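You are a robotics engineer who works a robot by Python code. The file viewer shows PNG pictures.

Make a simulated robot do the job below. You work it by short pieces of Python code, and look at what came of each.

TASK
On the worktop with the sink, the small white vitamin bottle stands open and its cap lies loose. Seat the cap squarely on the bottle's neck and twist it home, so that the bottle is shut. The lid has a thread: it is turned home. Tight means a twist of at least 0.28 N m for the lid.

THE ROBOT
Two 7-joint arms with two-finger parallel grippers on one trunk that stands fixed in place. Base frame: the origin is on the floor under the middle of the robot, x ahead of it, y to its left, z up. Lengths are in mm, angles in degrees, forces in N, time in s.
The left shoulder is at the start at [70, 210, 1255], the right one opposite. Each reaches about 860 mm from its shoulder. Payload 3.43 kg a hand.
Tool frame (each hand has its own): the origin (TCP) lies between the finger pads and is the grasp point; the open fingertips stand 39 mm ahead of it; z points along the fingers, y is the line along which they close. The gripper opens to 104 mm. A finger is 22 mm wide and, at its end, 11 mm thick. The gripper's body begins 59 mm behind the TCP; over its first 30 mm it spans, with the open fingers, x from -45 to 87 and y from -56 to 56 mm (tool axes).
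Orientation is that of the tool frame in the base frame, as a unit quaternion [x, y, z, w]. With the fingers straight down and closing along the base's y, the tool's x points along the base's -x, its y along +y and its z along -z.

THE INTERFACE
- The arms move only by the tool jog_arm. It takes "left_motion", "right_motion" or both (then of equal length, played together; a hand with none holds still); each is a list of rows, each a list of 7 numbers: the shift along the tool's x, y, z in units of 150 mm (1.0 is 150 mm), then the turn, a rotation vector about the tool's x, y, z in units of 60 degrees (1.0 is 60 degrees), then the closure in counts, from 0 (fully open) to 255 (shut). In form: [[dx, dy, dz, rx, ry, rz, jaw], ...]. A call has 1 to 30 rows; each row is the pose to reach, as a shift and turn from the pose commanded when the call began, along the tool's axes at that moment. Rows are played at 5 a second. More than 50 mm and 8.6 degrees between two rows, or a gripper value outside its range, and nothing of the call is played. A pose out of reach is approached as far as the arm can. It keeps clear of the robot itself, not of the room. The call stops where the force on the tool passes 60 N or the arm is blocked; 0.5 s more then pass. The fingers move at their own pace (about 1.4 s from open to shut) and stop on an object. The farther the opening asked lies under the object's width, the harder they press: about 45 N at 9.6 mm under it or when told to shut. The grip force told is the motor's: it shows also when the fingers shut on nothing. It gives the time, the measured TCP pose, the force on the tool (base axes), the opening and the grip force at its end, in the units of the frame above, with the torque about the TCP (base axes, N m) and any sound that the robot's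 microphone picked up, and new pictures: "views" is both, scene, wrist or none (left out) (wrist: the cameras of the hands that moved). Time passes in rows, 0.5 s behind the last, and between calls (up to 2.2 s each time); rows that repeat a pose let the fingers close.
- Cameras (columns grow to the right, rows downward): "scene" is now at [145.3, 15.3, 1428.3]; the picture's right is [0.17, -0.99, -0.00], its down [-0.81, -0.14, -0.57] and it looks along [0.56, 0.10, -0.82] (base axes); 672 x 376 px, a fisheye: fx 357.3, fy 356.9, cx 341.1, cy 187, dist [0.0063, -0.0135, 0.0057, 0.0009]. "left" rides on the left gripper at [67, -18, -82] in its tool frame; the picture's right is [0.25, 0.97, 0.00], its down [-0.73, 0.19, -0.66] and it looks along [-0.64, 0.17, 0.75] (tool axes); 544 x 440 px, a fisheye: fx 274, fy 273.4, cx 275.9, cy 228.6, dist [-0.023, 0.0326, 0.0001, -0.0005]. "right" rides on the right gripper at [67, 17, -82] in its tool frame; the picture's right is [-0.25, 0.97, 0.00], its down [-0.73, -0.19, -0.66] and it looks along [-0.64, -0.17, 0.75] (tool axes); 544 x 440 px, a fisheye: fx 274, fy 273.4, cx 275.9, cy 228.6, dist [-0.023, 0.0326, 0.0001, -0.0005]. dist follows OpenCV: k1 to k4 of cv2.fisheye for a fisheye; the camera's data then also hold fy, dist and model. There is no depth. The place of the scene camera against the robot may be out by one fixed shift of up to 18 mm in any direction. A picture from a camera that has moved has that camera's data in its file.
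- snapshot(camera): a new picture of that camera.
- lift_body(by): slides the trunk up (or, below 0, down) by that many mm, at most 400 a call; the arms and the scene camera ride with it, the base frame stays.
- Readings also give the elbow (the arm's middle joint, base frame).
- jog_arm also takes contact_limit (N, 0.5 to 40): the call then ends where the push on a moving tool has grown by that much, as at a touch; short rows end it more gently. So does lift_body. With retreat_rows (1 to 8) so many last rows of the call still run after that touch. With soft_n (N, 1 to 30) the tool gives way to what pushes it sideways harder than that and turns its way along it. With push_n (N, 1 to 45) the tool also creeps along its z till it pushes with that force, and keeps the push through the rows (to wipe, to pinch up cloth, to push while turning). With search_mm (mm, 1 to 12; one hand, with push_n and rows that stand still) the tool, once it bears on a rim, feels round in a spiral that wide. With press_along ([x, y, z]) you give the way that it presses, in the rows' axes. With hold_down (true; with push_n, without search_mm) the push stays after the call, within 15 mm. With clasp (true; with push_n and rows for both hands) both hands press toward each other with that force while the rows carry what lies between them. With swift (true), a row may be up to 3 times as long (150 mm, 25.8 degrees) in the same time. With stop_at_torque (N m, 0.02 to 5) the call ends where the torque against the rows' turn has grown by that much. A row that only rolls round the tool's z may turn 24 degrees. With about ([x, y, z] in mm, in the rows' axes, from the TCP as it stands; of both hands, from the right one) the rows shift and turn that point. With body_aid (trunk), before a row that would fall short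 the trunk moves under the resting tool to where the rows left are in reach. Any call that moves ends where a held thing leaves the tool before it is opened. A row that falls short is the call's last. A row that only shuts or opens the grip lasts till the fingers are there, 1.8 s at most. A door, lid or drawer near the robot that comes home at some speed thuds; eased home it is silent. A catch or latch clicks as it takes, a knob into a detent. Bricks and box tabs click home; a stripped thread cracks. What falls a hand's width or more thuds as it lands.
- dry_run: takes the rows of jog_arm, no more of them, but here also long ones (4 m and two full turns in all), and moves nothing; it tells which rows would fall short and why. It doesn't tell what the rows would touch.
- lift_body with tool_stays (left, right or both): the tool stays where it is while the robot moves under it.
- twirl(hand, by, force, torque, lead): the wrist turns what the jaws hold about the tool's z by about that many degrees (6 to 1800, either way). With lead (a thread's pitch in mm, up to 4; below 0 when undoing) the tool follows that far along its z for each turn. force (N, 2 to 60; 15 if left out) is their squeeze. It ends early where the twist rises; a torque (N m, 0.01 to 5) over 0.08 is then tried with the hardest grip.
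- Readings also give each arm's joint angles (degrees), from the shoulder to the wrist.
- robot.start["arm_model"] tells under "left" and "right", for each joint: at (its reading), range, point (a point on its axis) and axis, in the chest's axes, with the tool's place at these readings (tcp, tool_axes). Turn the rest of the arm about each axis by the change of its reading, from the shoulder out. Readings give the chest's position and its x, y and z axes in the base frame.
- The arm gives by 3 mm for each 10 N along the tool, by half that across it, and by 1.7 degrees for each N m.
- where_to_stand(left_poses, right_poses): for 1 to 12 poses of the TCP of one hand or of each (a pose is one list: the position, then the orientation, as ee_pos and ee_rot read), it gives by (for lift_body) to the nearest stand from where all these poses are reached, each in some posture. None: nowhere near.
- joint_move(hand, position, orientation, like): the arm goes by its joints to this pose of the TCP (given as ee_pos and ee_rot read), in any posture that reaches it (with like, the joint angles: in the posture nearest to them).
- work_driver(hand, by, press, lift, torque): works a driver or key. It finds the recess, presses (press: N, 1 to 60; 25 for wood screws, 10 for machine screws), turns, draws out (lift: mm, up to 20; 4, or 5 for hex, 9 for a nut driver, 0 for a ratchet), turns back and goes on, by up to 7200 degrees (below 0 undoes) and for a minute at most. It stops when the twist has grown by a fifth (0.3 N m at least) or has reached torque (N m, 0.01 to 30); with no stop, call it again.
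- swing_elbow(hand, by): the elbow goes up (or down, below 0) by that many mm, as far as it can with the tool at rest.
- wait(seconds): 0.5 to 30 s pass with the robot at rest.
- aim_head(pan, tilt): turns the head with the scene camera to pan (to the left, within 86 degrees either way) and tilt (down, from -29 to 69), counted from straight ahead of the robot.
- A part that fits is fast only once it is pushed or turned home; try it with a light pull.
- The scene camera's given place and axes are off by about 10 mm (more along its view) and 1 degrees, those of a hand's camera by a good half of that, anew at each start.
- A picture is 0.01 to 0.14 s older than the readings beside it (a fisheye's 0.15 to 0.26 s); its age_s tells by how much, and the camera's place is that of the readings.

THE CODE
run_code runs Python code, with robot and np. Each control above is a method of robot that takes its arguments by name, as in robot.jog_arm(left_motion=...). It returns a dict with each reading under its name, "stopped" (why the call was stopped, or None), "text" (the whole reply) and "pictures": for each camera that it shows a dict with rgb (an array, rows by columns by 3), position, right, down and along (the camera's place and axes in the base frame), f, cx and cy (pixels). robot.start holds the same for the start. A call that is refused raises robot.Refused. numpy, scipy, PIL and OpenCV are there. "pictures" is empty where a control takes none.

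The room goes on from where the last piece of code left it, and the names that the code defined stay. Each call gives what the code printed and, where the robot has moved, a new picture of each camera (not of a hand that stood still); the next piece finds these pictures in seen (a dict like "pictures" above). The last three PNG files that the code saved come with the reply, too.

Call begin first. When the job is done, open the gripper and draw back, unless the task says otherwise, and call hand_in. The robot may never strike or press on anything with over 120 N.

Request:
begin()

```text
The code runs in /workdir/runs/start0.
time_s: 0.0
left_ee_pos: [486.7, 168.5, 1210.8]
left_ee_rot: [0.0, 1.0, 0.0, -0.001]
left_wrist_force: [0.5, -0.1, 0.1]
left_torque: [-0.01, -0.03, 0.0]
left_width: 104.0
left_gripper_force: 0.1
left_joint angles: [133.3, 26.4, -111.6, 99.6, -83.7, 37.4, 157.8]
left_elbow: [318.4, 339.2, 1475.9]
right_ee_pos: [409.7, -178.9, 1226.9]
right_ee_rot: [0.001, 1.0, 0.0, 0.0]
right_wrist_force: [0.0, 0.2, -0.3]
right_torque: [0.0, 0.0, 0.0]
right_width: 104.2
right_gripper_force: 0.1
right_joint angles: [138.6, 34.1, -104.7, 118.2, -83.6, 41.1, 171.2]
right_elbow: [282.3, -383.7, 1480.7]
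trunk travel left (down, up): [-750.0, 190.0]
chest position: [4.8, 0.2, 1254.4]
chest axes: [[1.0, -0.0004, -0.0037], [0.0004, 1.0, 0.0001], [0.0037, -0.0001, 1.0]]
head pan, tilt: [9.8, 54.9]
at 0 s; pictures: scene, right, left
```

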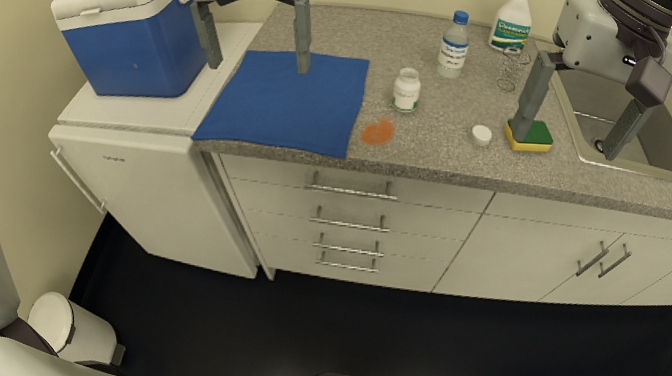

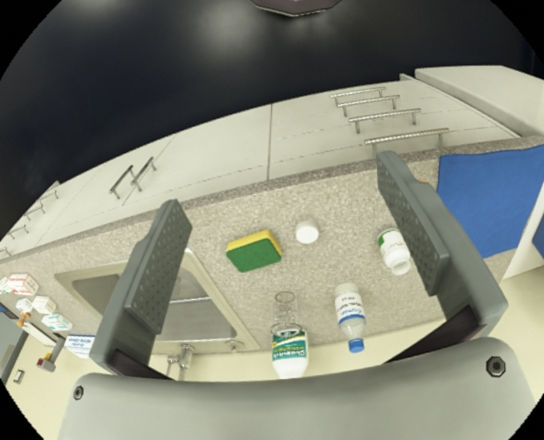

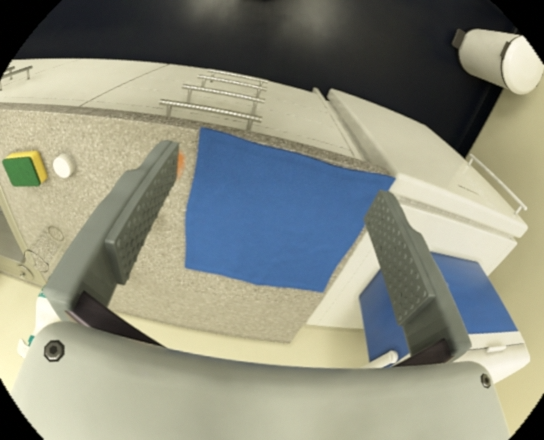

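```python
import numpy as np, cv2
from PIL import Image
from scipy.spatial.transform import Rotation as R
S=robot.start
print(S.keys())
for k,v in S['pictures'].items():
    print(k,{a:(b if a!='rgb' else b.shape) for a,b in v.items()})
print(S['arm_model'])
print(S['text'])
def crop(p,x0,y0,x1,y1,s,name):
    im=Image.fromarray(p['rgb']).crop((x0,y0,x1,y1)).resize((int((x1-x0)*s),int((y1-y0)*s)),Image.BICUBIC); im.save(name)
crop(S['pictures']['scene'],360,0,600,180,5,'a.png')
crop(S['pictures']['right'],210,190,450,390,5,'b.png')
```

```text
dict_keys(['stopped', 'text', 'time_s', 'left_ee_pos', 'left_ee_rot', 'left_wrist_force', 'left_torque', 'left_width', 'left_gripper_force', 'left_joint angles', 'left_elbow', 'right_ee_pos', 'right_ee_rot', 'right_wrist_force', 'right_torque', 'right_width', 'right_gripper_force', 'right_joint angles', 'right_elbow', 'trunk travel left (down, up)', 'chest position', 'chest axes', 'head pan, tilt', 'pictures', 'arm_model'])
scene {'position': array([ 145.3,   15.3, 1428.3]), 'right': array([ 1.698e-01, -9.855e-01, -8.000e-04]), 'down': array([-0.8079, -0.1387, -0.5727]), 'along': array([ 0.5643,  0.0979, -0.8198]), 'f': 357.3, 'cx': 341.1, 'cy': 187.0, 'fy': 356.9, 'dist': array([ 0.0063, -0.0135,  0.0057,  0.0009]), 'model': 'fisheye', 'age_s': 0.216, 'rgb': (376, 672, 3)}
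right {'position': array([ 341.6, -162.7, 1308.7]), 'right': array([ 2.532e-01,  9.674e-01, -1.000e-04]), 'down': array([ 0.7303, -0.1911,  0.6559]), 'along': array([ 0.6344, -0.1661, -0.7549]), 'f': 274.0, 'cx': 275.9, 'cy': 228.6, 'fy': 273.4, 'dist': array([-0.023 ,  0.0326,  0.0001, -0.0005]), 'model': 'fisheye', 'age_s': 0.189, 'rgb': (440, 544, 3)}
left {'position': array([ 419.6,  151. , 1294.4]), 'right': array([-2.511e-01,  9.680e-01, -2.000e-04]), 'down': array([0.7314, 0.1899, 0.6549]), 'along': array([ 0.6339,  0.1643, -0.7557]), 'f': 274.0, 'cx': 275.9, 'cy': 228.6, 'fy': 273.4, 'dist': array([-0.023 ,  0.0326,  0.0001, -0.0005]), 'model': 'fisheye', 'age_s': 0.167, 'rgb': (440, 544, 3)}
{'left': {'at': [133.26, 26.43, -111.57, 99.6, -83.69, 37.35, 157.81], 'range': [[-66.0, 170.0], [-23.0, 147.0], [-147.0, 147.0], [2.0, 144.0], [-84.0, 84.0], [-115.0, 115.0], [-172.0, 172.0]], 'point': [[65.3, 139.0, 0.5], [65.3, 209.7, 0.5], [134.6, 257.1, 66.1], [312.9, 342.6, 219.8], [432.7, 151.9, 219.4], [475.5, 169.2, 159.4], [475.8, 169.2, 104.4]], 'axis': [[0.0, -1.0, 0.0001], [-0.6881, 0.0001, 0.7257], [-0.6498, -0.4452, -0.6161], [0.5211, 0.3292, -0.7875], [-0.733, -0.3002, -0.6105], [-0.3774, 0.9261, -0.0023], [-0.0052, 0.0003, 1.0]], 'slides': [False, False, False, False, False, False, False], 'tcp': [476.6, 169.2, -40.1], 'tool_axes': [[-1.0, 0.0004, -0.0052], [0.0004, 1.0, -0.0003], [0.0052, -0.0003, -1.0]]}, 'right': {'at': [138.59, 34.12, -104.71, 118.2, -83.61, 41.13, 171.21], 'range': [[-66.0, 170.0], [-23.0, 147.0], [-147.0, 147.0], [2.0, 144.0], [-84.0, 84.0], [-115.0, 115.0], [-172.0, 172.0]], 'point': [[65.3, -138.6, 0.5], [65.3, -209.3, 0.5], [123.4, -269.1, 66.9], [275.6, -384.3, 229.1], [348.3, -171.2, 230.8], [398.0, -178.8, 174.1], [398.3, -178.8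, 119.1]], 'axis': [[0.0, -1.0, 0.0001], [0.7525, -0.0001, -0.6586], [0.5452, -0.5609, 0.623], [-0.634, 0.2102, 0.7442], [0.7397, -0.1158, 0.6629], [0.1536, 0.9881, 0.0013], [0.0069, 0.0003, -1.0]], 'slides': [False, False, False, False, False, False, False], 'tcp': [399.3, -178.7, -25.4], 'tool_axes': [[-1.0, 0.0007, -0.0069], [0.0007, 1.0, 0.0003], [0.0069, 0.0003, -1.0]]}}
time_s: 0.0
left_ee_pos: [486.7, 168.5, 1210.8]
left_ee_rot: [0.0, 1.0, 0.0, -0.001]
left_wrist_force: [0.5, -0.1, 0.1]
left_torque: [-0.01, -0.03, 0.0]
left_width: 104.0
left_gripper_force: 0.1
left_joint angles: [133.3, 26.4, -111.6, 99.6, -83.7, 37.4, 157.8]
left_elbow: [318.4, 339.2, 1475.9]
right_ee_pos: [409.7, -178.9, 1226.9]
right_ee_rot: [0.001, 1.0, 0.0, 0.0]
right_wrist_force: [0.0, 0.2, -0.3]
right_torque: [0.0, 0.0, 0.0]
right_width: 104.2
right_gripper_force: 0.1
right_joint angles: [138.6, 34.1, -104.7, 118.2, -83.6, 41.1, 171.2]
right_elbow: [282.3, -383.7, 1480.7]
trunk travel left (down, up): [-750.0, 190.0]
chest position: [4.8, 0.2, 1254.4]
chest axes: [[1.0, -0.0004, -0.0037], [0.0004, 1.0, 0.0001], [0.0037, -0.0001, 1.0]]
head pan, tilt: [9.8, 54.9]
at 0 s; pictures: a.png, b.png
```

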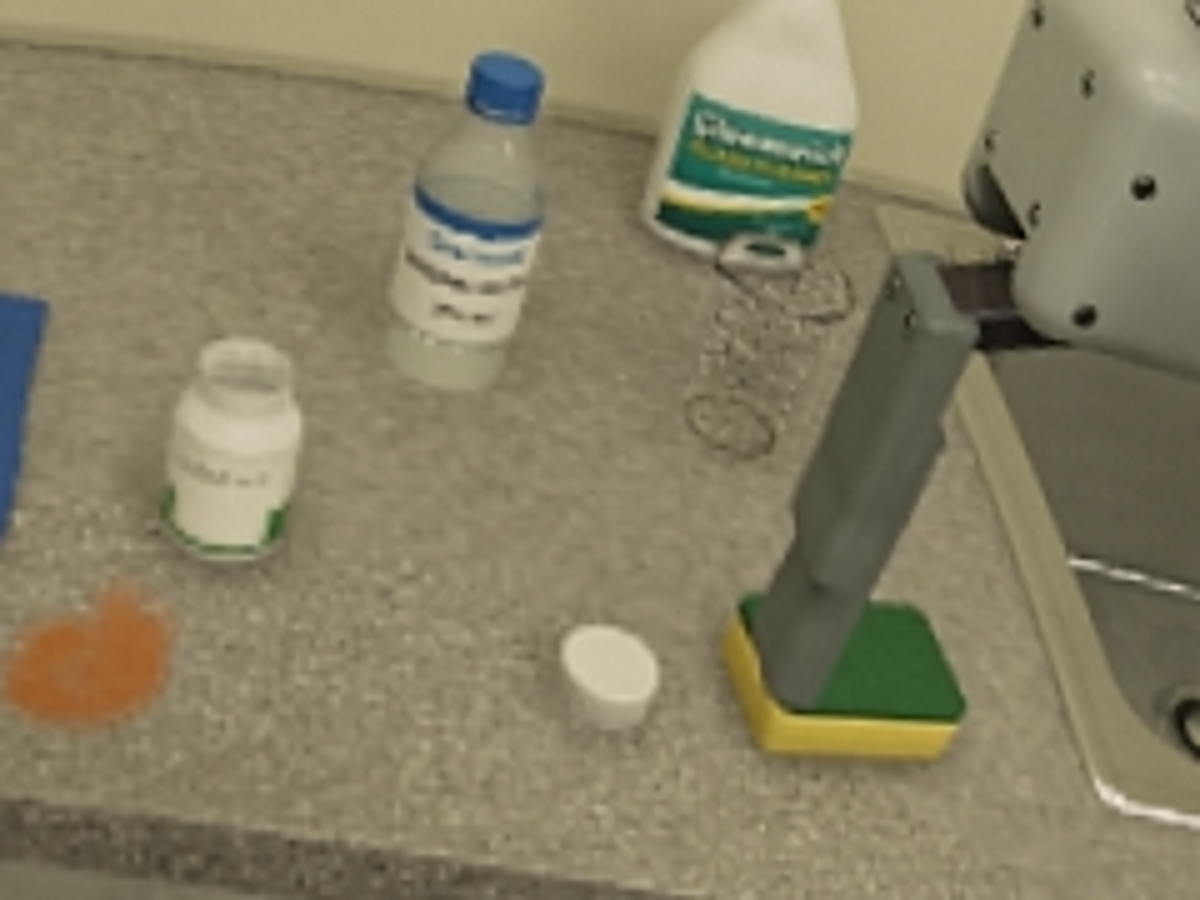

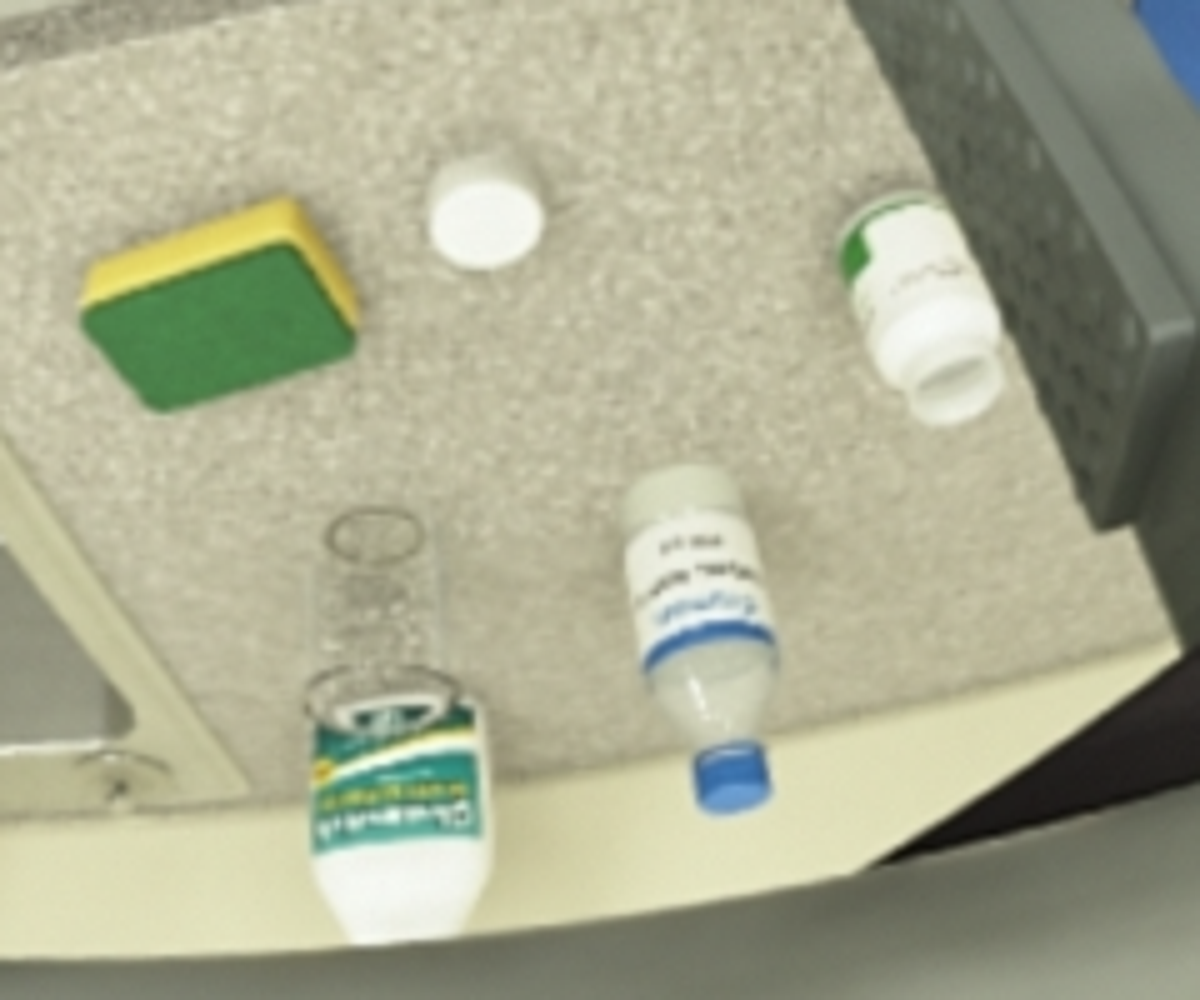

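```python
def ray(p,u,v):
    K=np.array([[p['f'],0,p['cx']],[0,p['fy'],p['cy']],[0,0,1.]])
    xd=(u-p['cx'])/p['f']; yd=(v-p['cy'])/p['fy']
    td=np.hypot(xd,yd); k=p['dist']; t=td
    for i in range(20):
        f=t*(1+k[0]*t**2+k[1]*t**4+k[2]*t**6+k[3]*t**8)-td
        df=1+3*k[0]*t**2+5*k[1]*t**4+7*k[2]*t**6+9*k[3]*t**8
        t-=f/df
    s=np.sin(t)/td if td>1e-9 else 1
    d=xd*s*p['right']+yd*s*p['down']+np.cos(t)*p['along']
    return np.array(p['position'],float),d/np.linalg.norm(d)
def proj(p,X):
    X=np.atleast_2d(X)-p['position']
    x=X@p['right'];y=X@p['down'];z=X@p['along']
    r=np.hypot(x,y);t=np.arctan2(r,z);k=p['dist']
    td=t*(1+k[0]*t**2+k[1]*t**4+k[2]*t**6+k[3]*t**8)
    return np.stack([p['cx']+p['f']*td*x/r,p['cy']+p['fy']*td*y/r],1)
def tri(rs):
    A=np.zeros((3,3));b=np.zeros(3)
    for o,d in rs:
        M=np.eye(3)-np.outer(d,d);A+=M;b+=M@o
    X=np.linalg.solve(A,b)
    return X,[np.linalg.norm(np.cross(X-o,d)) for o,d in rs]
def onz(p,u,v,z):
    o,d=ray(p,u,v);return o+d*(z-o[2])/d[2]
P=S['pictures']
print('cap top',tri([ray(P['scene'],360+610/5,662/5),ray(P['right'],210+486/5,190+224/5),ray(P['left'],62,166)]))
print('mouth',tri([ray(P['scene'],360+246/5,367/5),ray(P['right'],210+957/5,190+389/5)]))
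print('water cap',tri([ray(P['scene'],360+507/5,74/5),ray(P['right'],210+735/5,190+793/5)]))
print('towel',tri([ray(P['scene'],345,158),ray(P['left'],201,128),ray(P['right'],440,156)]))
print('towel',tri([ray(P['scene'],369,60),ray(P['left'],185,268)]))
```

```text
cap top (array([ 685.13546144, -191.72380098,  923.3939375 ]), [np.float64(5.3830760188438225), np.float64(7.9452845834107935), np.float64(3.090612678010869)])
mouth (array([768.23956358, -22.0664335 , 983.56270872]), [np.float64(5.52626588151757), np.float64(5.526265881517327)])
water cap (array([ 909.70904151, -130.06959713, 1072.38834518]), [np.float64(5.739016749111833), np.float64(5.73901674911207)])
towel (array([580.2949075 ,  78.63330562, 904.83219577]), [np.float64(6.666295479339209), np.float64(3.303188089068308), np.float64(6.128727122766892)])
towel (array([882.54750132,  71.80022651, 924.05078947]), [np.float64(4.039259280521805), np.float64(4.039259280521976)])
at 0 s; pictures: none, as the robot has not moved
```

```python
def Rdown(yaw):  # tool x at base -x for yaw 0
    return R.from_euler('z',yaw,degrees=True)*R.from_quat([0,1,0,0])
def Rside(az,tilt):
    a=np.radians(az);t=np.radians(tilt)
    z=np.array([np.cos(a)*np.cos(t),np.sin(a)*np.cos(t),-np.sin(t)])
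    x=np.array([np.cos(a)*np.sin(t),np.sin(a)*np.sin(t),np.cos(t)])
    return R.from_matrix(np.stack([x,np.cross(z,x),z],1))
def pose(p,r): return [float(a) for a in list(p)+list(r.as_quat())]
for u,v in [(200,146),(300,161),(400,177),(500,191),(600,203)]:
    print('edge',onz(P['scene'],u,v-6,903).round())
print('stain',onz(P['scene'],378,132,903).round(),'sponge',onz(P['scene'],530,131,930).round(),'glass',onz(P['scene'],506,85,905).round())
for name,p in [('cap',(685,-192,945)),('bottle',(768,-22,1020)),('near',(680,-80,1020)),('near2',(650,-100,1020))]:
    for yaw in (0,):
        print(name,yaw,robot.where_to_stand(right_poses=[pose(p,Rdown(yaw))])['text'])
for az in (0,-20,-40,-60):
    print(az,robot.where_to_stand(left_poses=[pose((755,-15,945),Rside(az,12)),pose((640,-90,945),Rside(az,12))])['text'])
```

```text
edge [576. 392. 903.]
edge [568. 169. 903.]
edge [562. -24. 903.]
edge [ 563. -223.  903.]
edge [ 575. -472.  903.]
stain [654.  27. 903.] sponge [ 703. -302.  930.] glass [ 889. -282.  905.]
cap 0 by: -200.0
bottle 0 by: None
near 0 by: None
near2 0 by: 0.0
0 by: -100.0
-20 by: -200.0
-40 by: -200.0
-60 by: -200.0
at 0 s; pictures: scene
```

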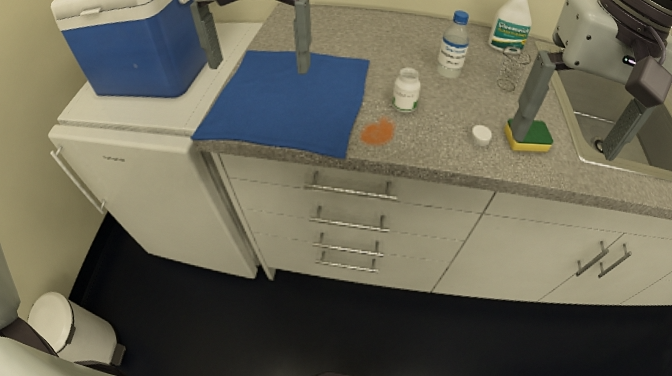

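```python
from scipy.optimize import least_squares
AM=S['arm_model']
def fk(hand,q,chest=np.array([4.8,0.2,1254.4]),CA=None,pts=False):
    m=AM[hand]
    if CA is None: CA=np.array(S['chest axes']).T
    Rm=np.eye(3);t=np.zeros(3);ps=[]
    for i in range(7):
        a=np.array(m['axis'][i]);a=a/np.linalg.norm(a);p=np.array(m['point'][i])
        ps.append(Rm@p+t)
        Ri=R.from_rotvec(a*np.radians(q[i]-m['at'][i])).as_matrix()
        t=t+Rm@(p-Ri@p);Rm=Rm@Ri
    tcp=Rm@np.array(m['tcp'])+t
    T=Rm@np.array(m['tool_axes']).T
    if pts: return [CA@p+chest for p in ps+[tcp]]
    return CA@tcp+chest,R.from_matrix(CA@T)
def ik(hand,p,r,q0,dz=0,w=0.02):
    m=AM[hand];rg=np.array(m['range']);ch=np.array([4.8,0.2,1254.4+dz])
    def f(q):
        a,b=fk(hand,q,ch)
        return np.r_[a-p,np.degrees((b*r.inv()).as_rotvec())*5,w*(q-q0)]
    s=least_squares(f,np.clip(q0,rg[:,0]+2.1,rg[:,1]-2.1),bounds=(rg[:,0]+2,rg[:,1]-2))
    return s.x.round(0),np.linalg.norm(s.fun[:6]).round(1)
qR=np.array(S['right_joint angles']);qL=np.array(S['left_joint angles'])
print(fk('right',qR)[0],fk('left',qL)[0])
for dz in (0,-100,-150,-200):
    print('dz',dz)
    print(' cap',*ik('right',np.array([685,-192,945]),Rdown(0),qR,dz))
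    print(' work',*ik('right',np.array([635,-110,1020]),Rdown(0),qR,dz))
    for az in (-20,-45):
        print(' L',az,*ik('left',np.array([755,-15,945]),Rside(az,12),qL,dz),*ik('left',np.array([625,-100,945]),Rside(az,12),qL,dz))
```

```text
[ 404.0408197  -178.52547524 1227.59096197] [ 481.15978384  169.19047383 1212.71608952]
dz 0
 cap [  92.   -1. -145.   25.  -60.   49.  129.] 5.5
 work [ 109.    2. -135.   58.  -60.   39.  149.] 0.0
 L -20 [ 57. -16.  72.   4. -24.  -2.  99.] 59.3 [ 15. -15. -29.  86.  15. -27. 170.] 0.0
 L -45 [ 61.  -3.  13.   4. -44.  -3. 153.] 19.9 [ 19. -21.   6.  82. -41. -34. 170.] 0.2
dz -100
 cap [ 103.   -0. -145.   30.  -68.   53.  125.] 7.7
 work [ 120.   -1. -142.   56.  -60.   53.  148.] 0.0
 L -20 [ 35. -17.  -3.  76.  -6. -37. 170.] 0.0 [ 23. -13. -37.  98.  25. -45. 170.] 0.0
 L -45 [ 47. -15.  25.  59. -51. -41. 170.] 0.0 [ 20. -21.  -6.  94. -28. -43. 170.] 45.0
dz -150
 cap [ 108.    0. -145.   32.  -72.   55.  123.] 13.6
 work [ 122.   -5. -145.   48.  -69.   61.  138.] 0.1
 L -20 [ 38. -18.  -3.  81.  -4. -44. 170.] 0.0 [ 29. -12. -41. 101.  31. -53. 170.] 0.0
 L -45 [ 51. -20.  32.  64. -53. -51. 170.] 0.0 [ 22. -21. -14. 101. -17. -52. 170.] 58.6
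dz -200
 cap [ 114.    1. -145.   34.  -75.   57.  121.] 22.7
 work [ 125.   -6. -145.   42.  -78.   64.  129.] 12.5
 L -20 [ 43. -19.  -3.  83.  -3. -51. 170.] 0.0 [ 37. -11. -45. 103.  38. -62. 170.] 0.0
 L -45 [ 80.  -1.  10.   4. -50. -16. 170.] 68.3 [ 27. -21. -19. 106.  -7. -61. 170.] 67.0
at 0 s; pictures: none, as the robot has not moved
```

```python
import time
rng=np.random.default_rng(0)
def ikm(hand,p,r,dz=0,n=8,q0=None):
    m=AM[hand];rg=np.array(m['range']);ch=np.array([4.8,0.2,1254.4+dz]);mid=rg.mean(1);half=(rg[:,1]-rg[:,0])/2
    def f(q):
        a,b=fk(hand,q,ch)
        return np.r_[a-p,np.degrees((b*r.inv()).as_rotvec())*5,1.0*((q-mid)/half)**5]
    out=[]
    for i in range(n):
        qq=mid+half*rng.uniform(-.8,.8,7)
        s=least_squares(f,qq,bounds=(rg[:,0]+1,rg[:,1]-1),max_nfev=40)
        e=np.linalg.norm(s.fun[:6])
        if e<1 and not any(np.abs(s.x-o).max()<15 for o in out): out.append(s.x.round())
    return out
t0=time.time()
for dz in (-50,-150):
  for az in (-15,-35):
    for p in ([755,-15,945],[625,-90,945]):
        print(dz,az,p)
        for o in ikm('left',np.array(p),Rside(az,12),dz): print('    ',o, 'elbow',fk('left',o,np.array([4.8,0.2,1254.4+dz]),pts=True)[3].round())
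print(time.time()-t0)
```

```text
-50 -15 [755, -15, 945]
     [  45.    6.  -52.   70.   14.  -33. -146.] elbow [335. 223. 966.]
     [  54.   11.  -72.   70.   17.  -36. -126.] elbow [ 362.  249. 1004.]
     [ 33. -19.  -5.  71.   2. -27. 166.] elbow [278.  92. 940.]
     [  62.   14.  -87.   70.   17.  -39. -111.] elbow [ 382.  266. 1041.]
-50 -15 [625, -90, 945]
     [  65.    8. -108.   90.   47.  -64. -123.] elbow [ 389.  231. 1046.]
     [  53.    8.  -92.   90.   49.  -57. -142.] elbow [354. 229. 990.]
-50 -35 [755, -15, 945]
     [  63.   19.  -83.   67.    5.  -13. -110.] elbow [ 380.  297. 1051.]
     [  56.   17.  -67.   67.   -3.  -13. -123.] elbow [ 365.  287. 1020.]
     [ 39. -18.  19.  63. -34. -34. 163.] elbow [307. 109. 958.]
-50 -35 [625, -90, 945]
     [  62.   19.  -96.   94.   21.  -39. -116.] elbow [ 374.  297. 1040.]
     [  43.   16.  -68.   95.    9.  -36. -136.] elbow [317. 281. 957.]
     [ 16. -21.  -5.  94. -24. -40. 171.] elbow [190.  80. 895.]
-150 -15 [755, -15, 945]
     [ 38. -19.  -8.  80.   7. -43. 167.] elbow [300.  90. 860.]
     [  58.   13.  -61.   81.    5.  -47. -127.] elbow [376. 264. 931.]
     [  73.   17.  -85.   81.    2.  -48. -100.] elbow [ 404.  285. 1005.]
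-150 -15 [625, -90, 945]
     [  82.   12. -103.  102.    8.  -76.  -88.] elbow [ 419.  255. 1049.]
     [ 29. -14. -43. 100.  43. -51. 161.] elbow [254. 104. 818.]
-150 -35 [755, -15, 945]
     [  75.   23.  -85.   77.   -4.  -20. -100.] elbow [ 398.  321. 1019.]
     [ 44. -21.  20.  74. -37. -48. 170.] elbow [323.  92. 883.]
     [  62.   20.  -60.   77.  -15.  -22. -117.] elbow [380. 307. 957.]
-150 -35 [625, -90, 945]
     [  70.   22.  -86.  104.    2.  -48. -105.] elbow [391. 315. 990.]
13.063384294509888
at 0 s; pictures: none, as the robot has not moved
```

```python
ST=dict(S); JAW={'left':0,'right':0}
def upd(r):
    global ST
    ST={**ST,**{k:v for k,v in r.items() if k!='pictures'}}
    return r
def cur(h): return np.array(ST[h+'_ee_pos'],float),R.from_quat(ST[h+'_ee_rot'])
def rows_to(h,p,r=None,jaw=None,step=20,astep=5,hold=0,frm=None):
    p0,r0=frm if frm else cur(h)
    if r is None: r=r0
    if jaw is None: jaw=JAW[h]
    d=r0.inv().apply(np.array(p,float)-p0); rv=np.degrees((r0.inv()*r).as_rotvec())
    n=int(max(1,np.ceil(np.linalg.norm(d)/step),np.ceil(np.linalg.norm(rv)/astep)))
    rows=[[float(a) for a in list(d*i/n/150)+list(rv*i/n/60)]+[jaw] for i in range(1,n+1)]
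    return rows+[rows[-1]]*hold
def show(r,hs=('left','right')):
    print('t',r.get('time_s'),'stopped:',r['stopped'])
    for h in hs:
        if h+'_ee_pos' in r:
            rr=R.from_quat(r[h+'_ee_rot']).as_matrix()
            print(' ',h,r[h+'_ee_pos'],'z',rr[:,2].round(3),'x',rr[:,0].round(3),'F',r[h+'_wrist_force'],'T',r[h+'_torque'],'w',r[h+'_width'],'g',r[h+'_gripper_force'],'q',r[h+'_joint angles'])
def go(h,p,r=None,jaw=None,step=20,astep=5,hold=1,views='none',**kw):
    rows=rows_to(h,p,r,jaw,step,astep,hold)
    if jaw is not None: JAW[h]=jaw
    res=upd(robot.jog_arm(**{h+'_motion':rows},views=views,**kw)); show(res,(h,)); return res
def snap(c):
    r=robot.snapshot(camera=c); return r['pictures'][c]
print(robot.dry_run(right_motion=rows_to('right',(620,-170,1070),Rdown(0)))['text'])
r=go('right',(620,-170,1070),Rdown(0))
print(r['text'])
V1=snap('right')
```

```text
every row is in reach
t 4.2 stopped: None
  right [617.2, -168.1, 1069.8] z [ 0.  0. -1.] x [-1.     0.002  0.   ] F [-0.3, -0.5, -0.8] T [-0.04, -0.03, 0.04] w 104.2 g 0.1 q [114.9, 13.4, -128.5, 68.6, -68.2, 33.8, 143.7]
time_s: 4.2
left_ee_pos: [485.5, 169.2, 1211.0]
left_ee_rot: [0.001, 1.0, 0.0, -0.002]
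left_wrist_force: [0.2, -0.3, 0.9]
left_torque: [-0.01, 0.01, -0.02]
left_width: 104.0
left_gripper_force: 0.1
left_joint angles: [133.3, 26.6, -111.4, 100.0, -83.7, 37.3, 158.1]
left_elbow: [317.2, 343.9, 1473.1]
right_ee_pos: [617.2, -168.1, 1069.8]
right_ee_rot: [0.001, 1.0, 0.0, 0.0]
right_wrist_force: [-0.3, -0.5, -0.8]
right_torque: [-0.04, -0.03, 0.04]
right_width: 104.2
right_gripper_force: 0.1
right_joint angles: [114.9, 13.4, -128.5, 68.6, -68.2, 33.8, 143.7]
right_elbow: [395.7, -268.8, 1385.8]
right joints allow a turn about the tool's z of: [30.0, -320.0]
trunk travel left (down, up): [-750.0, 190.0]
chest position: [5.8, -0.2, 1255.2]
chest axes: [[1.0, 0.0, -0.0045], [0.0, 1.0, -0.0001], [0.0045, 0.0001, 1.0]]
head pan, tilt: [9.8, 54.9]
at 4 s; pictures: scene, right
```

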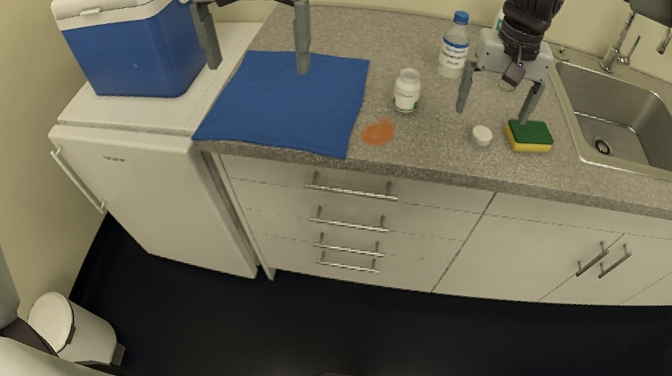

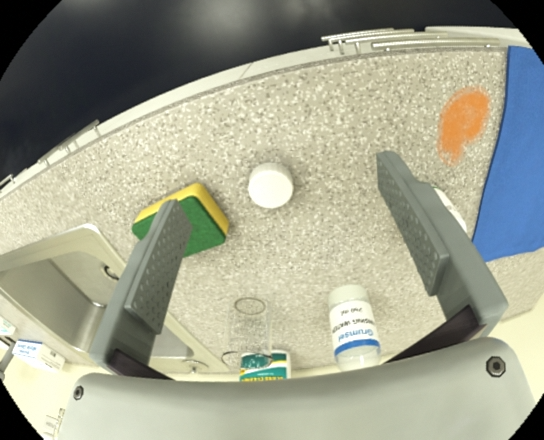

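```python
r=go('right',(640,-70,1085),Rdown(0)); robot.wait(seconds=0.5); V2=snap('right')
r=go('right',(600,-60,1010),Rdown(0)); robot.wait(seconds=0.5); V3=snap('right')
r=go('right',(640,-170,1000),Rdown(0)); robot.wait(seconds=0.5); V4=snap('right')
def save(p,name,s=2): Image.fromarray(p['rgb']).resize((p['rgb'].shape[1]*s,p['rgb'].shape[0]*s),Image.BICUBIC).save(name)
save(V2,'a.png');save(V3,'b.png');save(V4,'c.png')
```

```text
t 6.1 stopped: None
  right [640.5, -70.8, 1086.5] z [-0.002  0.    -1.   ] x [-1.     0.002  0.002] F [0.9, -0.2, 0.5] T [-0.02, -0.02, 0.0] w 104.2 g 0.0 q [112.1, -4.6, -132.2, 47.5, -71.4, 45.3, 141.4]
t 8.4 stopped: None
  right [598.4, -62.4, 1010.2] z [-0.002 -0.002 -1.   ] x [-1.    -0.008  0.002] F [0.0, -0.3, -0.5] T [0.01, 0.01, -0.01] w 104.2 g 0.1 q [106.9, 3.4, -122.2, 67.8, -66.9, 26.9, 154.7]
t 11.3 stopped: None
  right [642.7, -167.2, 997.7] z [ 0.006  0.002 -1.   ] x [-1.     0.002 -0.006] F [-0.8, 0.5, -0.7] T [-0.03, -0.03, 0.0] w 104.2 g 0.1 q [103.6, 10.6, -126.1, 56.4, -67.9, 29.0, 137.6]
at 12 s; pictures: scene, right, a.png, b.png, c.png
```

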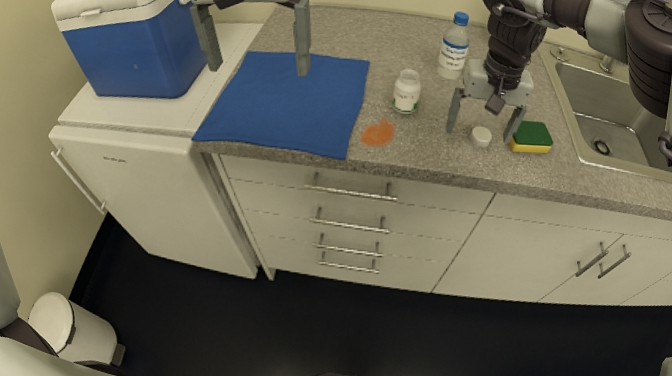

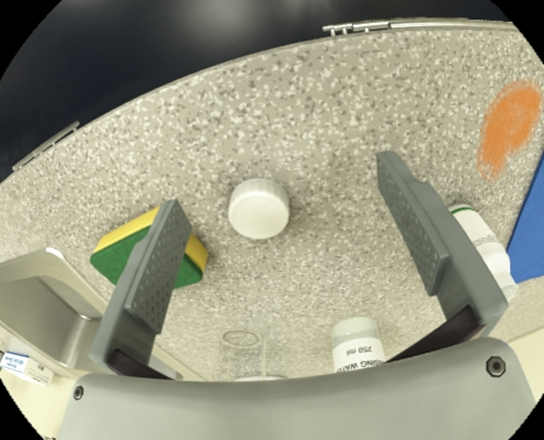

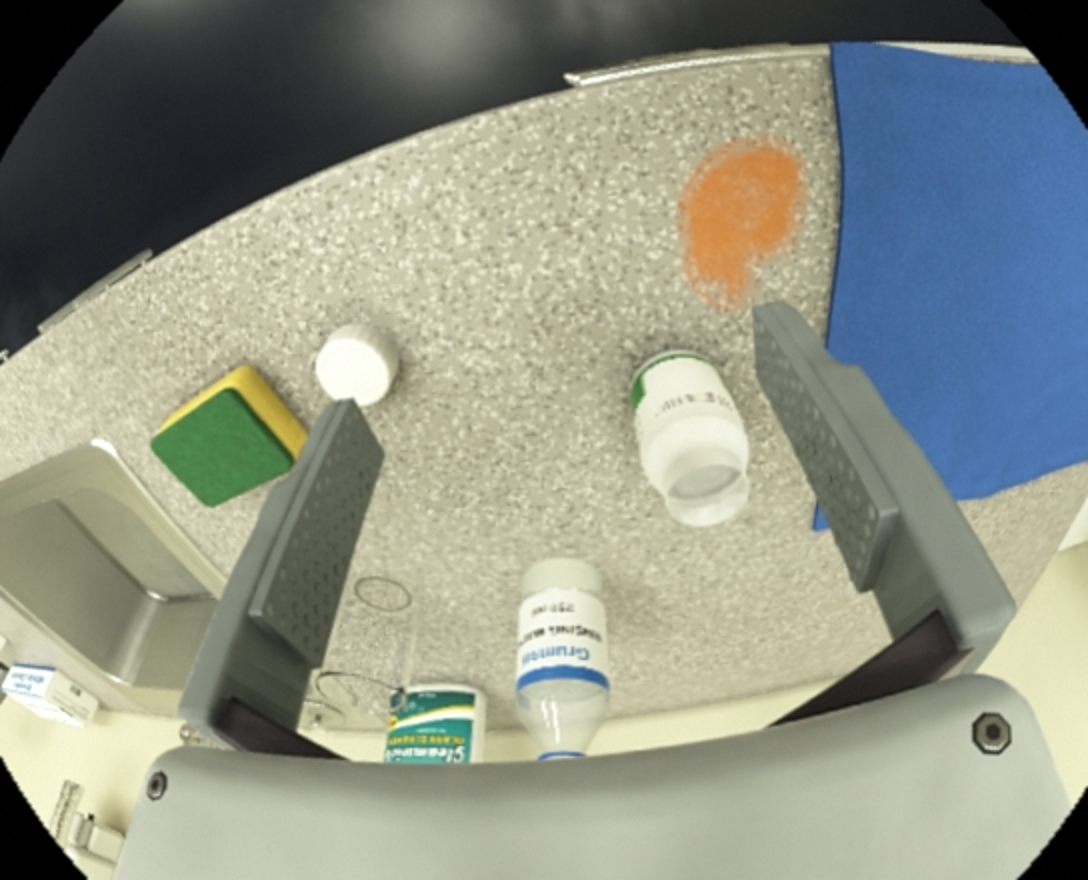

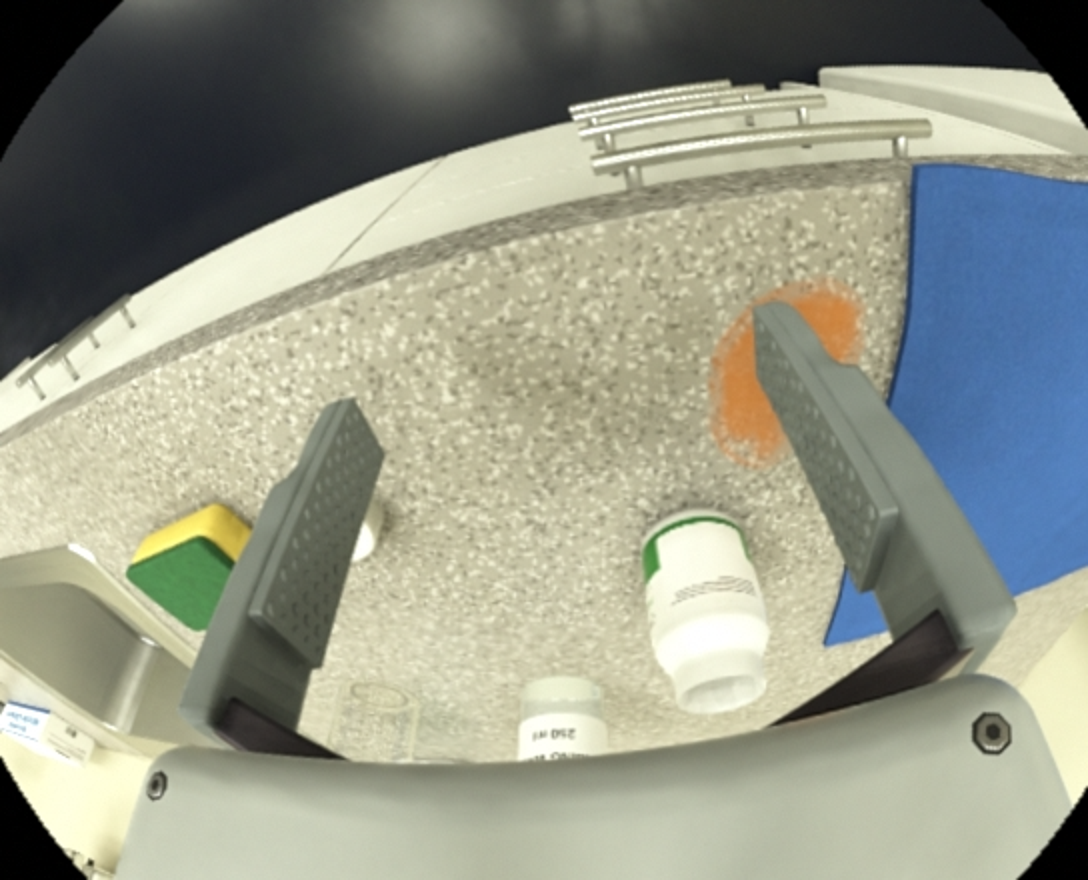

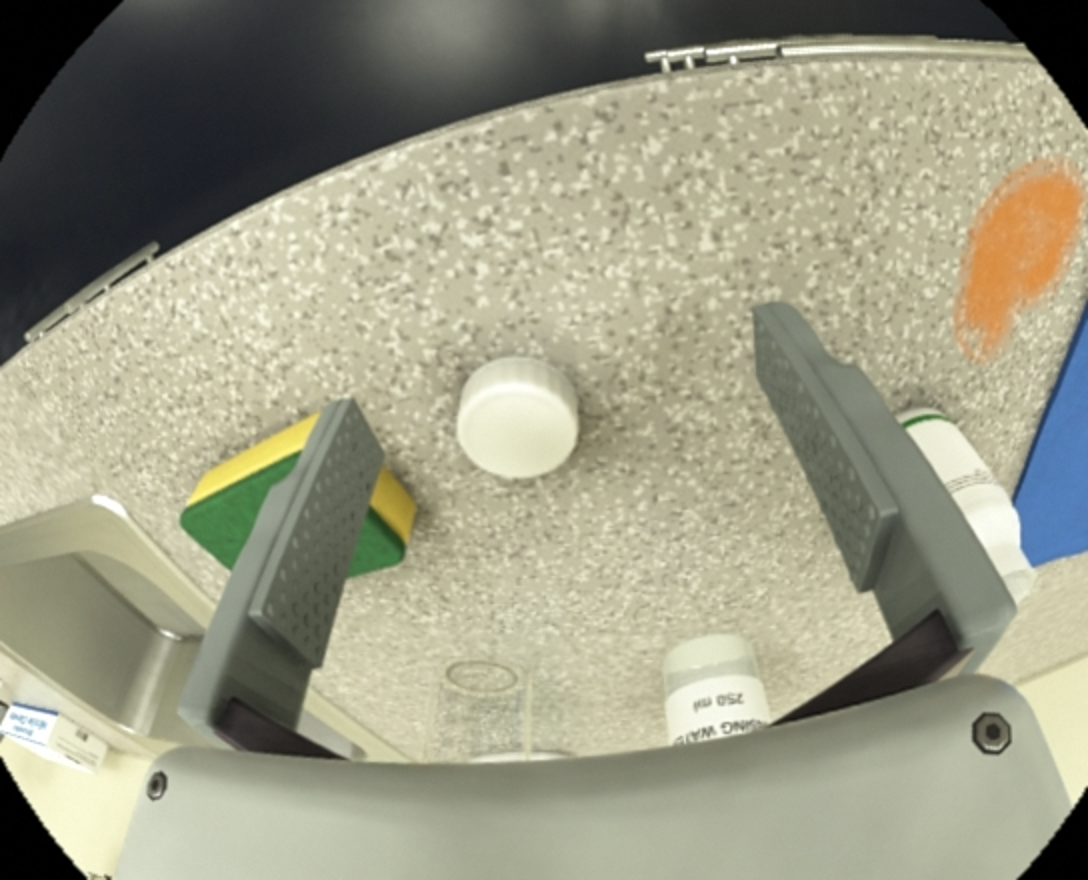

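```python
def view(h):
    r=upd(robot.wait(seconds=0.5)); p=snap(h); p=dict(p); p['tcp']=np.array(r[h+'_ee_pos']); p['rot']=R.from_quat(r[h+'_ee_rot']); return p
VR=[view('right')]
for p,yaw in [((650,-190,1040),45),((650,-190,1040),90),((640,-170,1040),135),((640,-190,1040),180),((620,-120,1060),90),((650,-200,1050),0),((610,-100,1040),0)]:
    rows=rows_to('right',p,Rdown(yaw),astep=8,hold=1)
    d=robot.dry_run(right_motion=rows)['text']
    if 'every row' not in d: print(d); continue
    go('right',p,Rdown(yaw),astep=8); VR.append(view('right'))
def sheet(ps,name,n=3):
    ims=[p['rgb'] for p in ps]
    while len(ims)%n: ims.append(np.zeros_like(ims[0]))
    Image.fromarray(np.vstack([np.hstack(ims[i:i+n]) for i in range(0,len(ims),n)])).save(name)
sheet(VR,'a.png')
```

```text
t 14.0 stopped: None
  right [648.8, -192.1, 1039.8] z [ 0.002  0.001 -1.   ] x [-0.707 -0.707 -0.002] F [-0.1, -0.4, 0.6] T [0.02, -0.03, -0.02] w 104.2 g 0.0 q [110.1, 10.3, -134.1, 55.7, -66.1, 38.3, 90.9]
t 16.2 stopped: None
  right [650.4, -189.4, 1039.9] z [-0.004 -0.001 -1.   ] x [-0.003 -1.     0.001] F [-0.3, -0.1, 0.4] T [-0.02, 0.03, 0.01] w 104.2 g 0.0 q [108.8, 9.3, -133.3, 53.0, -67.8, 38.4, 44.2]
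t 18.5 stopped: None
  right [639.2, -170.2, 1039.1] z [ 0.004 -0.002 -1.   ] x [ 0.709 -0.705  0.004] F [0.4, 0.2, -0.7] T [-0.01, 0.0, 0.01] w 104.2 g 0.1 q [110.3, 10.2, -131.0, 59.9, -66.4, 35.1, 4.8]
t 20.7 stopped: None
  right [640.2, -190.5, 1040.2] z [-0.     0.002 -1.   ] x [1.    0.002 0.   ] F [0.2, -0.5, -1.1] T [0.0, 0.02, 0.0] w 104.2 g 0.1 q [110.5, 11.8, -132.8, 59.7, -65.5, 36.1, -41.8]
t 24.2 stopped: None
  right [619.1, -118.7, 1060.8] z [-0.003 -0.    -1.   ] x [ 0.003 -1.    -0.   ] F [-0.2, 0.0, 0.6] T [-0.02, 0.03, -0.03] w 104.2 g 0.1 q [109.9, 8.2, -120.3, 61.8, -75.0, 30.1, 52.2]
t 27.6 stopped: None
  right [651.3, -201.6, 1049.8] z [ 0.004  0.002 -1.   ] x [-1.     0.008 -0.004] F [-0.2, -0.5, 0.2] T [0.0, 0.01, -0.02] w 104.2 g 0.1 q [106.8, 11.2, -124.7, 48.2, -76.8, 32.7, 126.4]
t 30.1 stopped: None
  right [609.2, -98.8, 1040.5] z [-0.004 -0.004 -1.   ] x [-1.    -0.002  0.004] F [0.7, 0.4, -0.7] T [-0.01, -0.02, 0.01] w 104.2 g 0.1 q [108.2, 7.6, -117.9, 65.5, -74.4, 26.6, 146.9]
at 31 s; pictures: scene, right, a.png
```

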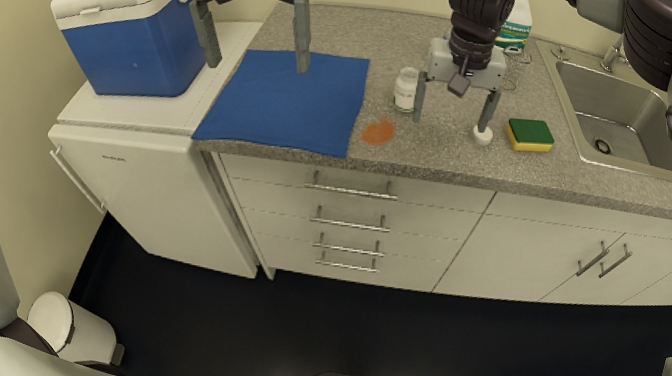

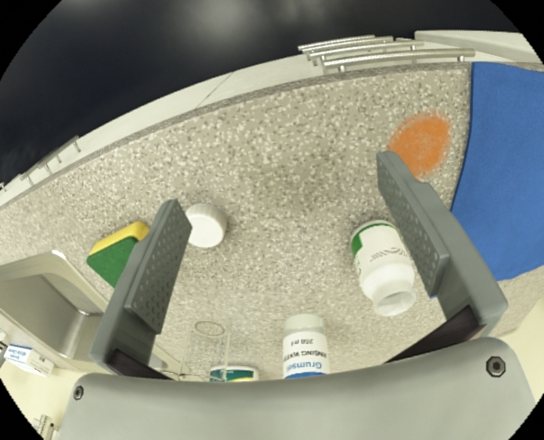

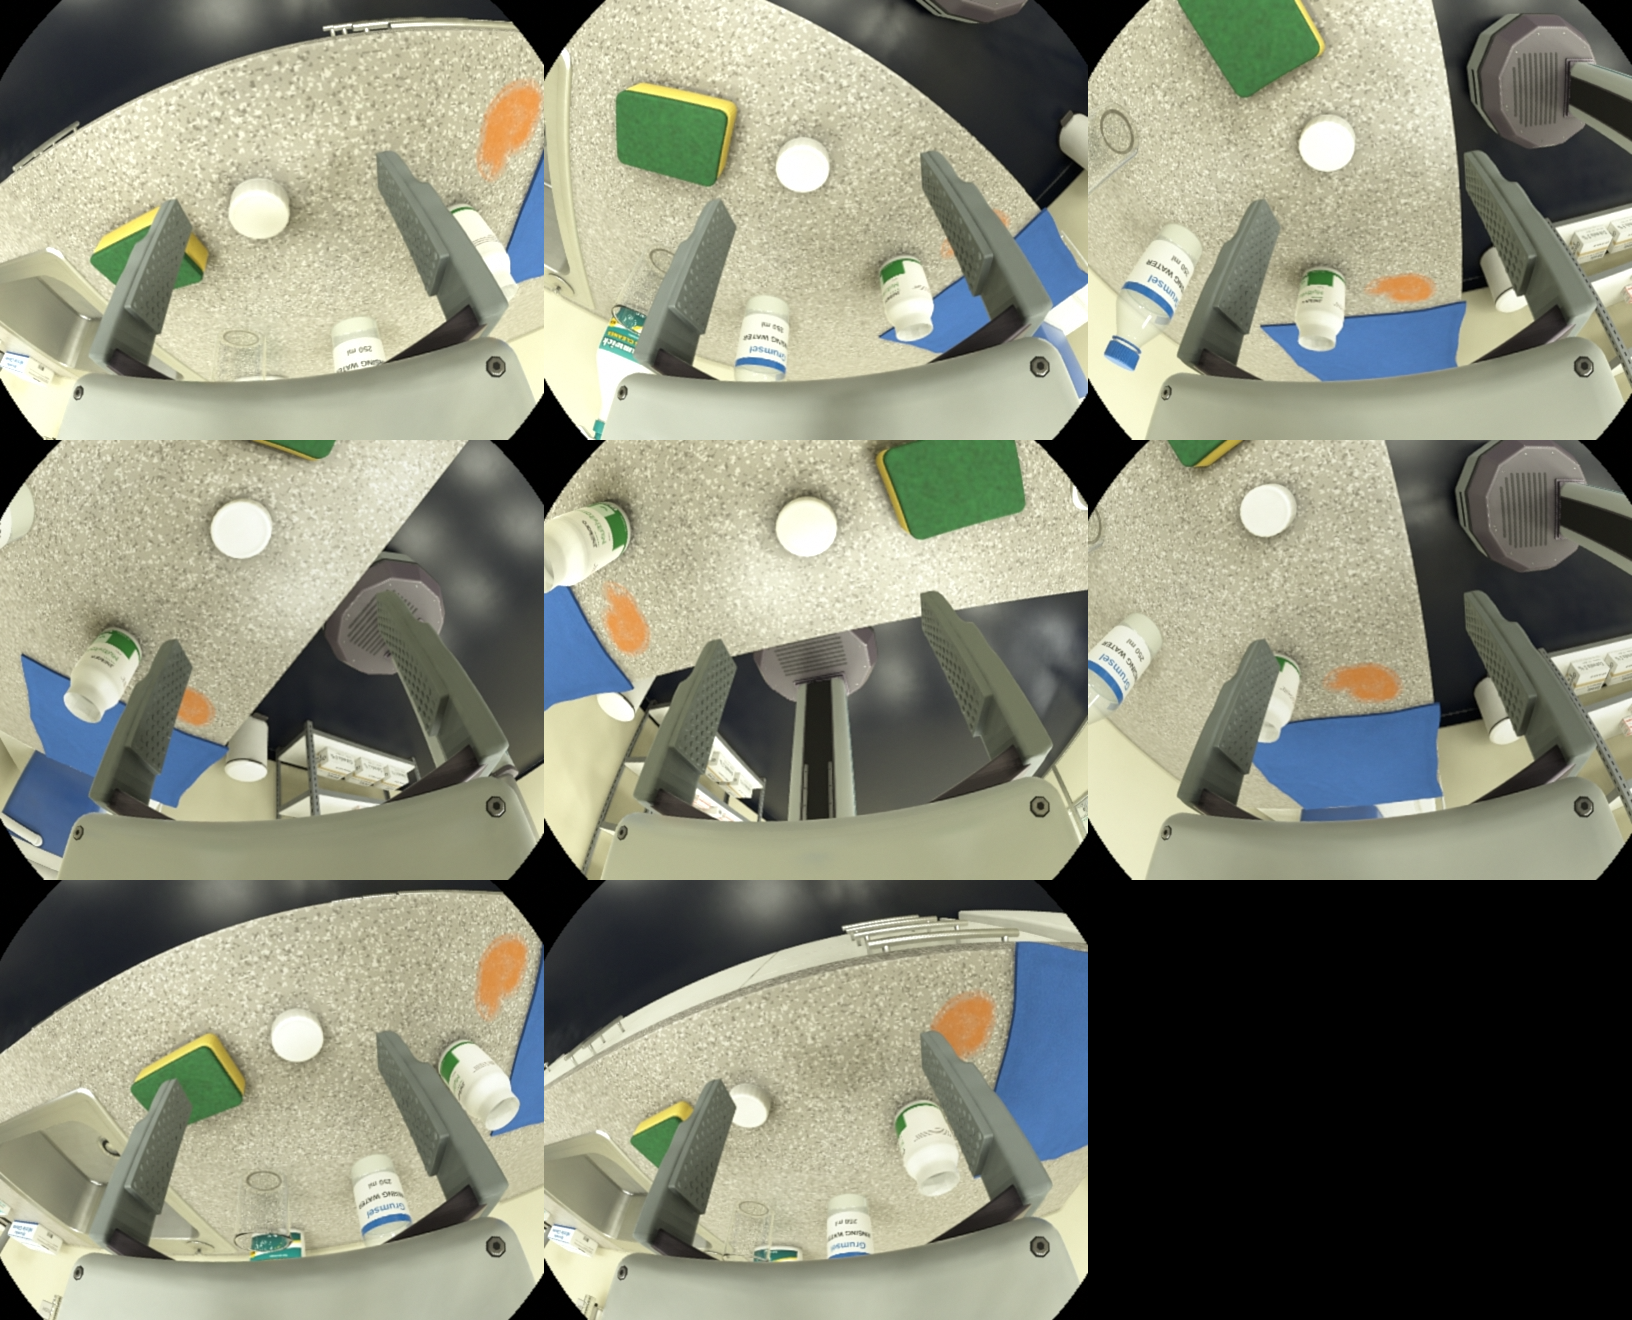

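```python
def corr(p,c):
    # c: shift(3) and rotvec (deg) in the camera's own axes
    M=np.stack([p['right'],p['down'],p['along']],1); M=R.from_matrix(M).as_matrix()
    q=dict(p); q['position']=p['position']+M@c[:3]; M2=M@R.from_rotvec(np.radians(c[3:6])).as_matrix()
    q['right'],q['down'],q['along']=M2[:,0],M2[:,1],M2[:,2]; return q
def rays(p,uv):
    xd=(uv[:,0]-p['cx'])/p['f']; yd=(uv[:,1]-p['cy'])/p['fy']; td=np.hypot(xd,yd);k=p['dist'];t=td.copy()
    for i in range(8):
        t-=(t*(1+k[0]*t**2+k[1]*t**4+k[2]*t**6+k[3]*t**8)-td)/(1+3*k[0]*t**2+5*k[1]*t**4+7*k[2]*t**6+9*k[3]*t**8)
    s=np.sin(t)/np.maximum(td,1e-9)
    return np.outer(xd*s,p['right'])+np.outer(yd*s,p['down'])+np.outer(np.cos(t),p['along'])
def onzs(p,uv,z):
    d=rays(p,uv); return p['position']+d*((z-p['position'][2])/d[:,2])[:,None]
X0,X1,Y0,Y1,RES=565,800,-300,120,0.5
gx,gy=np.meshgrid(np.arange(X0,X1,RES),np.arange(Y0,Y1,RES),indexing='ij')
def ortho(p,z):
    uv=proj(p,np.stack([gx.ravel(),gy.ravel(),np.full(gx.size,z)],1)).astype(np.float32)
    im=cv2.remap(p['rgb'],uv[:,0].reshape(gx.shape),uv[:,1].reshape(gx.shape),cv2.INTER_CUBIC)
    return im
def hp(im):
    g=cv2.cvtColor(im,cv2.COLOR_RGB2GRAY).astype(np.float32)
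    return cv2.GaussianBlur(g,(0,0),1.2)-cv2.GaussianBlur(g,(0,0),6)
def matches(V,c,z,sr=30,h=24,thr=0.65):
    C=[corr(p,c) for p in V]; O=[hp(ortho(p,z)) for p in C]; out=[]
    for i in range(len(V)):
        for j in range(i+1,len(V)):
            A=[];B=[];D=[]
            for a in range(h+sr,gx.shape[0]-h-sr,40):
                for b in range(h+sr,gx.shape[1]-h-sr,40):
                    T=O[i][a-h:a+h+1,b-h:b+h+1]
                    if T.std()<2 or np.abs(T).max()>5*T.std(): continue
                    m=cv2.matchTemplate(O[j][a-h-sr:a+h+sr+1,b-h-sr:b+h+sr+1],T,cv2.TM_CCOEFF_NORMED)
                    k=np.unravel_index(m.argmax(),m.shape)
                    if m[k]<thr or min(k)==0 or max(k)==2*sr: continue
                    m2=m.copy(); m2[max(0,k[0]-6):k[0]+7,max(0,k[1]-6):k[1]+7]=-1
                    if m2.max()>0.7*m[k]: continue
                    da=0.5*(m[k[0]-1,k[1]]-m[k[0]+1,k[1]])/(m[k[0]-1,k[1]]-2*m[k]+m[k[0]+1,k[1]])
                    db=0.5*(m[k[0],k[1]-1]-m[k[0],k[1]+1])/(m[k[0],k[1]-1]-2*m[k]+m[k[0],k[1]+1])
                    A.append([X0+a*RES,Y0+b*RES,z]);B.append([X0+(a+k[0]-sr+da)*RES,Y0+(b+k[1]-sr+db)*RES,z])
            if len(A)>=3: out.append((i,j,proj(C[i],np.array(A)),proj(C[j],np.array(B))))
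    return out
def calib(V,c0,z0,it=2):
    x=np.r_[c0,z0]
    for k in range(it):
        M=matches(V,x[:6],x[6],sr=30 if k==0 else 14)
        def f(x):
            C=[corr(p,x[:6]) for p in V]
            return np.concatenate([(onzs(C[i],a,x[6])-onzs(C[j],b,x[6]))[:,:2].ravel() for i,j,a,b in M]+[x[:3]/2,x[3:6]*3])
        r0=f(x); s=least_squares(f,x,loss='soft_l1',f_scale=0.7); x=s.x
        print(len(M),len(r0)//2,'med before',np.median(np.abs(r0)).round(2),'after',np.median(np.abs(s.fun)).round(2),x.round(2))
    return x[:6],x[6]
ALLR=VR+[V1,V2,V3]
cR,ZT=calib(ALLR,np.zeros(6),902.)
```

```text
30 2893 med before 4.03 after 0.6 [ 1.2300e+00  2.7600e+00 -1.5230e+01 -3.0000e-02 -1.8000e-01  2.0000e-01
  9.2782e+02]
55 4950 med before 0.73 after 0.58 [ 6.9000e-01 -1.7290e+01  8.1000e+00  7.0000e-02 -1.2000e-01  1.1000e-01
  8.9693e+02]
at 31 s; pictures: none, as the robot has not moved
```

```python
np.set_printoptions(suppress=True,precision=3,linewidth=160)
def calib(V,c0,z0,it=2,pin=True,sr0=30):
    x=np.r_[c0,z0]
    up=np.array([V[0]['right'][2],V[0]['down'][2],V[0]['along'][2]])
    for k in range(it):
        M=matches(V,x[:6],x[6],sr=sr0 if k==0 else 14)
        def f(x):
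            C=[corr(p,x[:6]) for p in V]
            return np.concatenate([(proj(C[j],onzs(C[i],a,x[6]))-b).ravel() for i,j,a,b in M]+[x[:3]/2,x[3:6]*3,[x[:3]@up*(1000 if pin else 0)]])
        r0=f(x); s=least_squares(f,x,loss='soft_l1',f_scale=1); x=s.x
        print(len(M),len(r0)//2,'med before',np.median(np.abs(r0)).round(2),'after',np.median(np.abs(s.fun)).round(2),x.round(2))
    return x[:6],x[6]
cR,ZT=calib(ALLR,np.zeros(6),912.)
Image.fromarray(np.vstack([np.hstack([ortho(corr(p,cR),ZT+17) for p in VR[i:i+2]]) for i in (1,3,5)])).save('a.png')
```

```text
48 4505 med before 5.05 after 0.57 [  1.22  -5.8   -5.1    0.05  -0.22   0.11 914.38]
55 4956 med before 0.58 after 0.59 [  0.96  -5.86  -5.16   0.04  -0.18   0.11 914.4 ]
at 31 s; pictures: a.png
```

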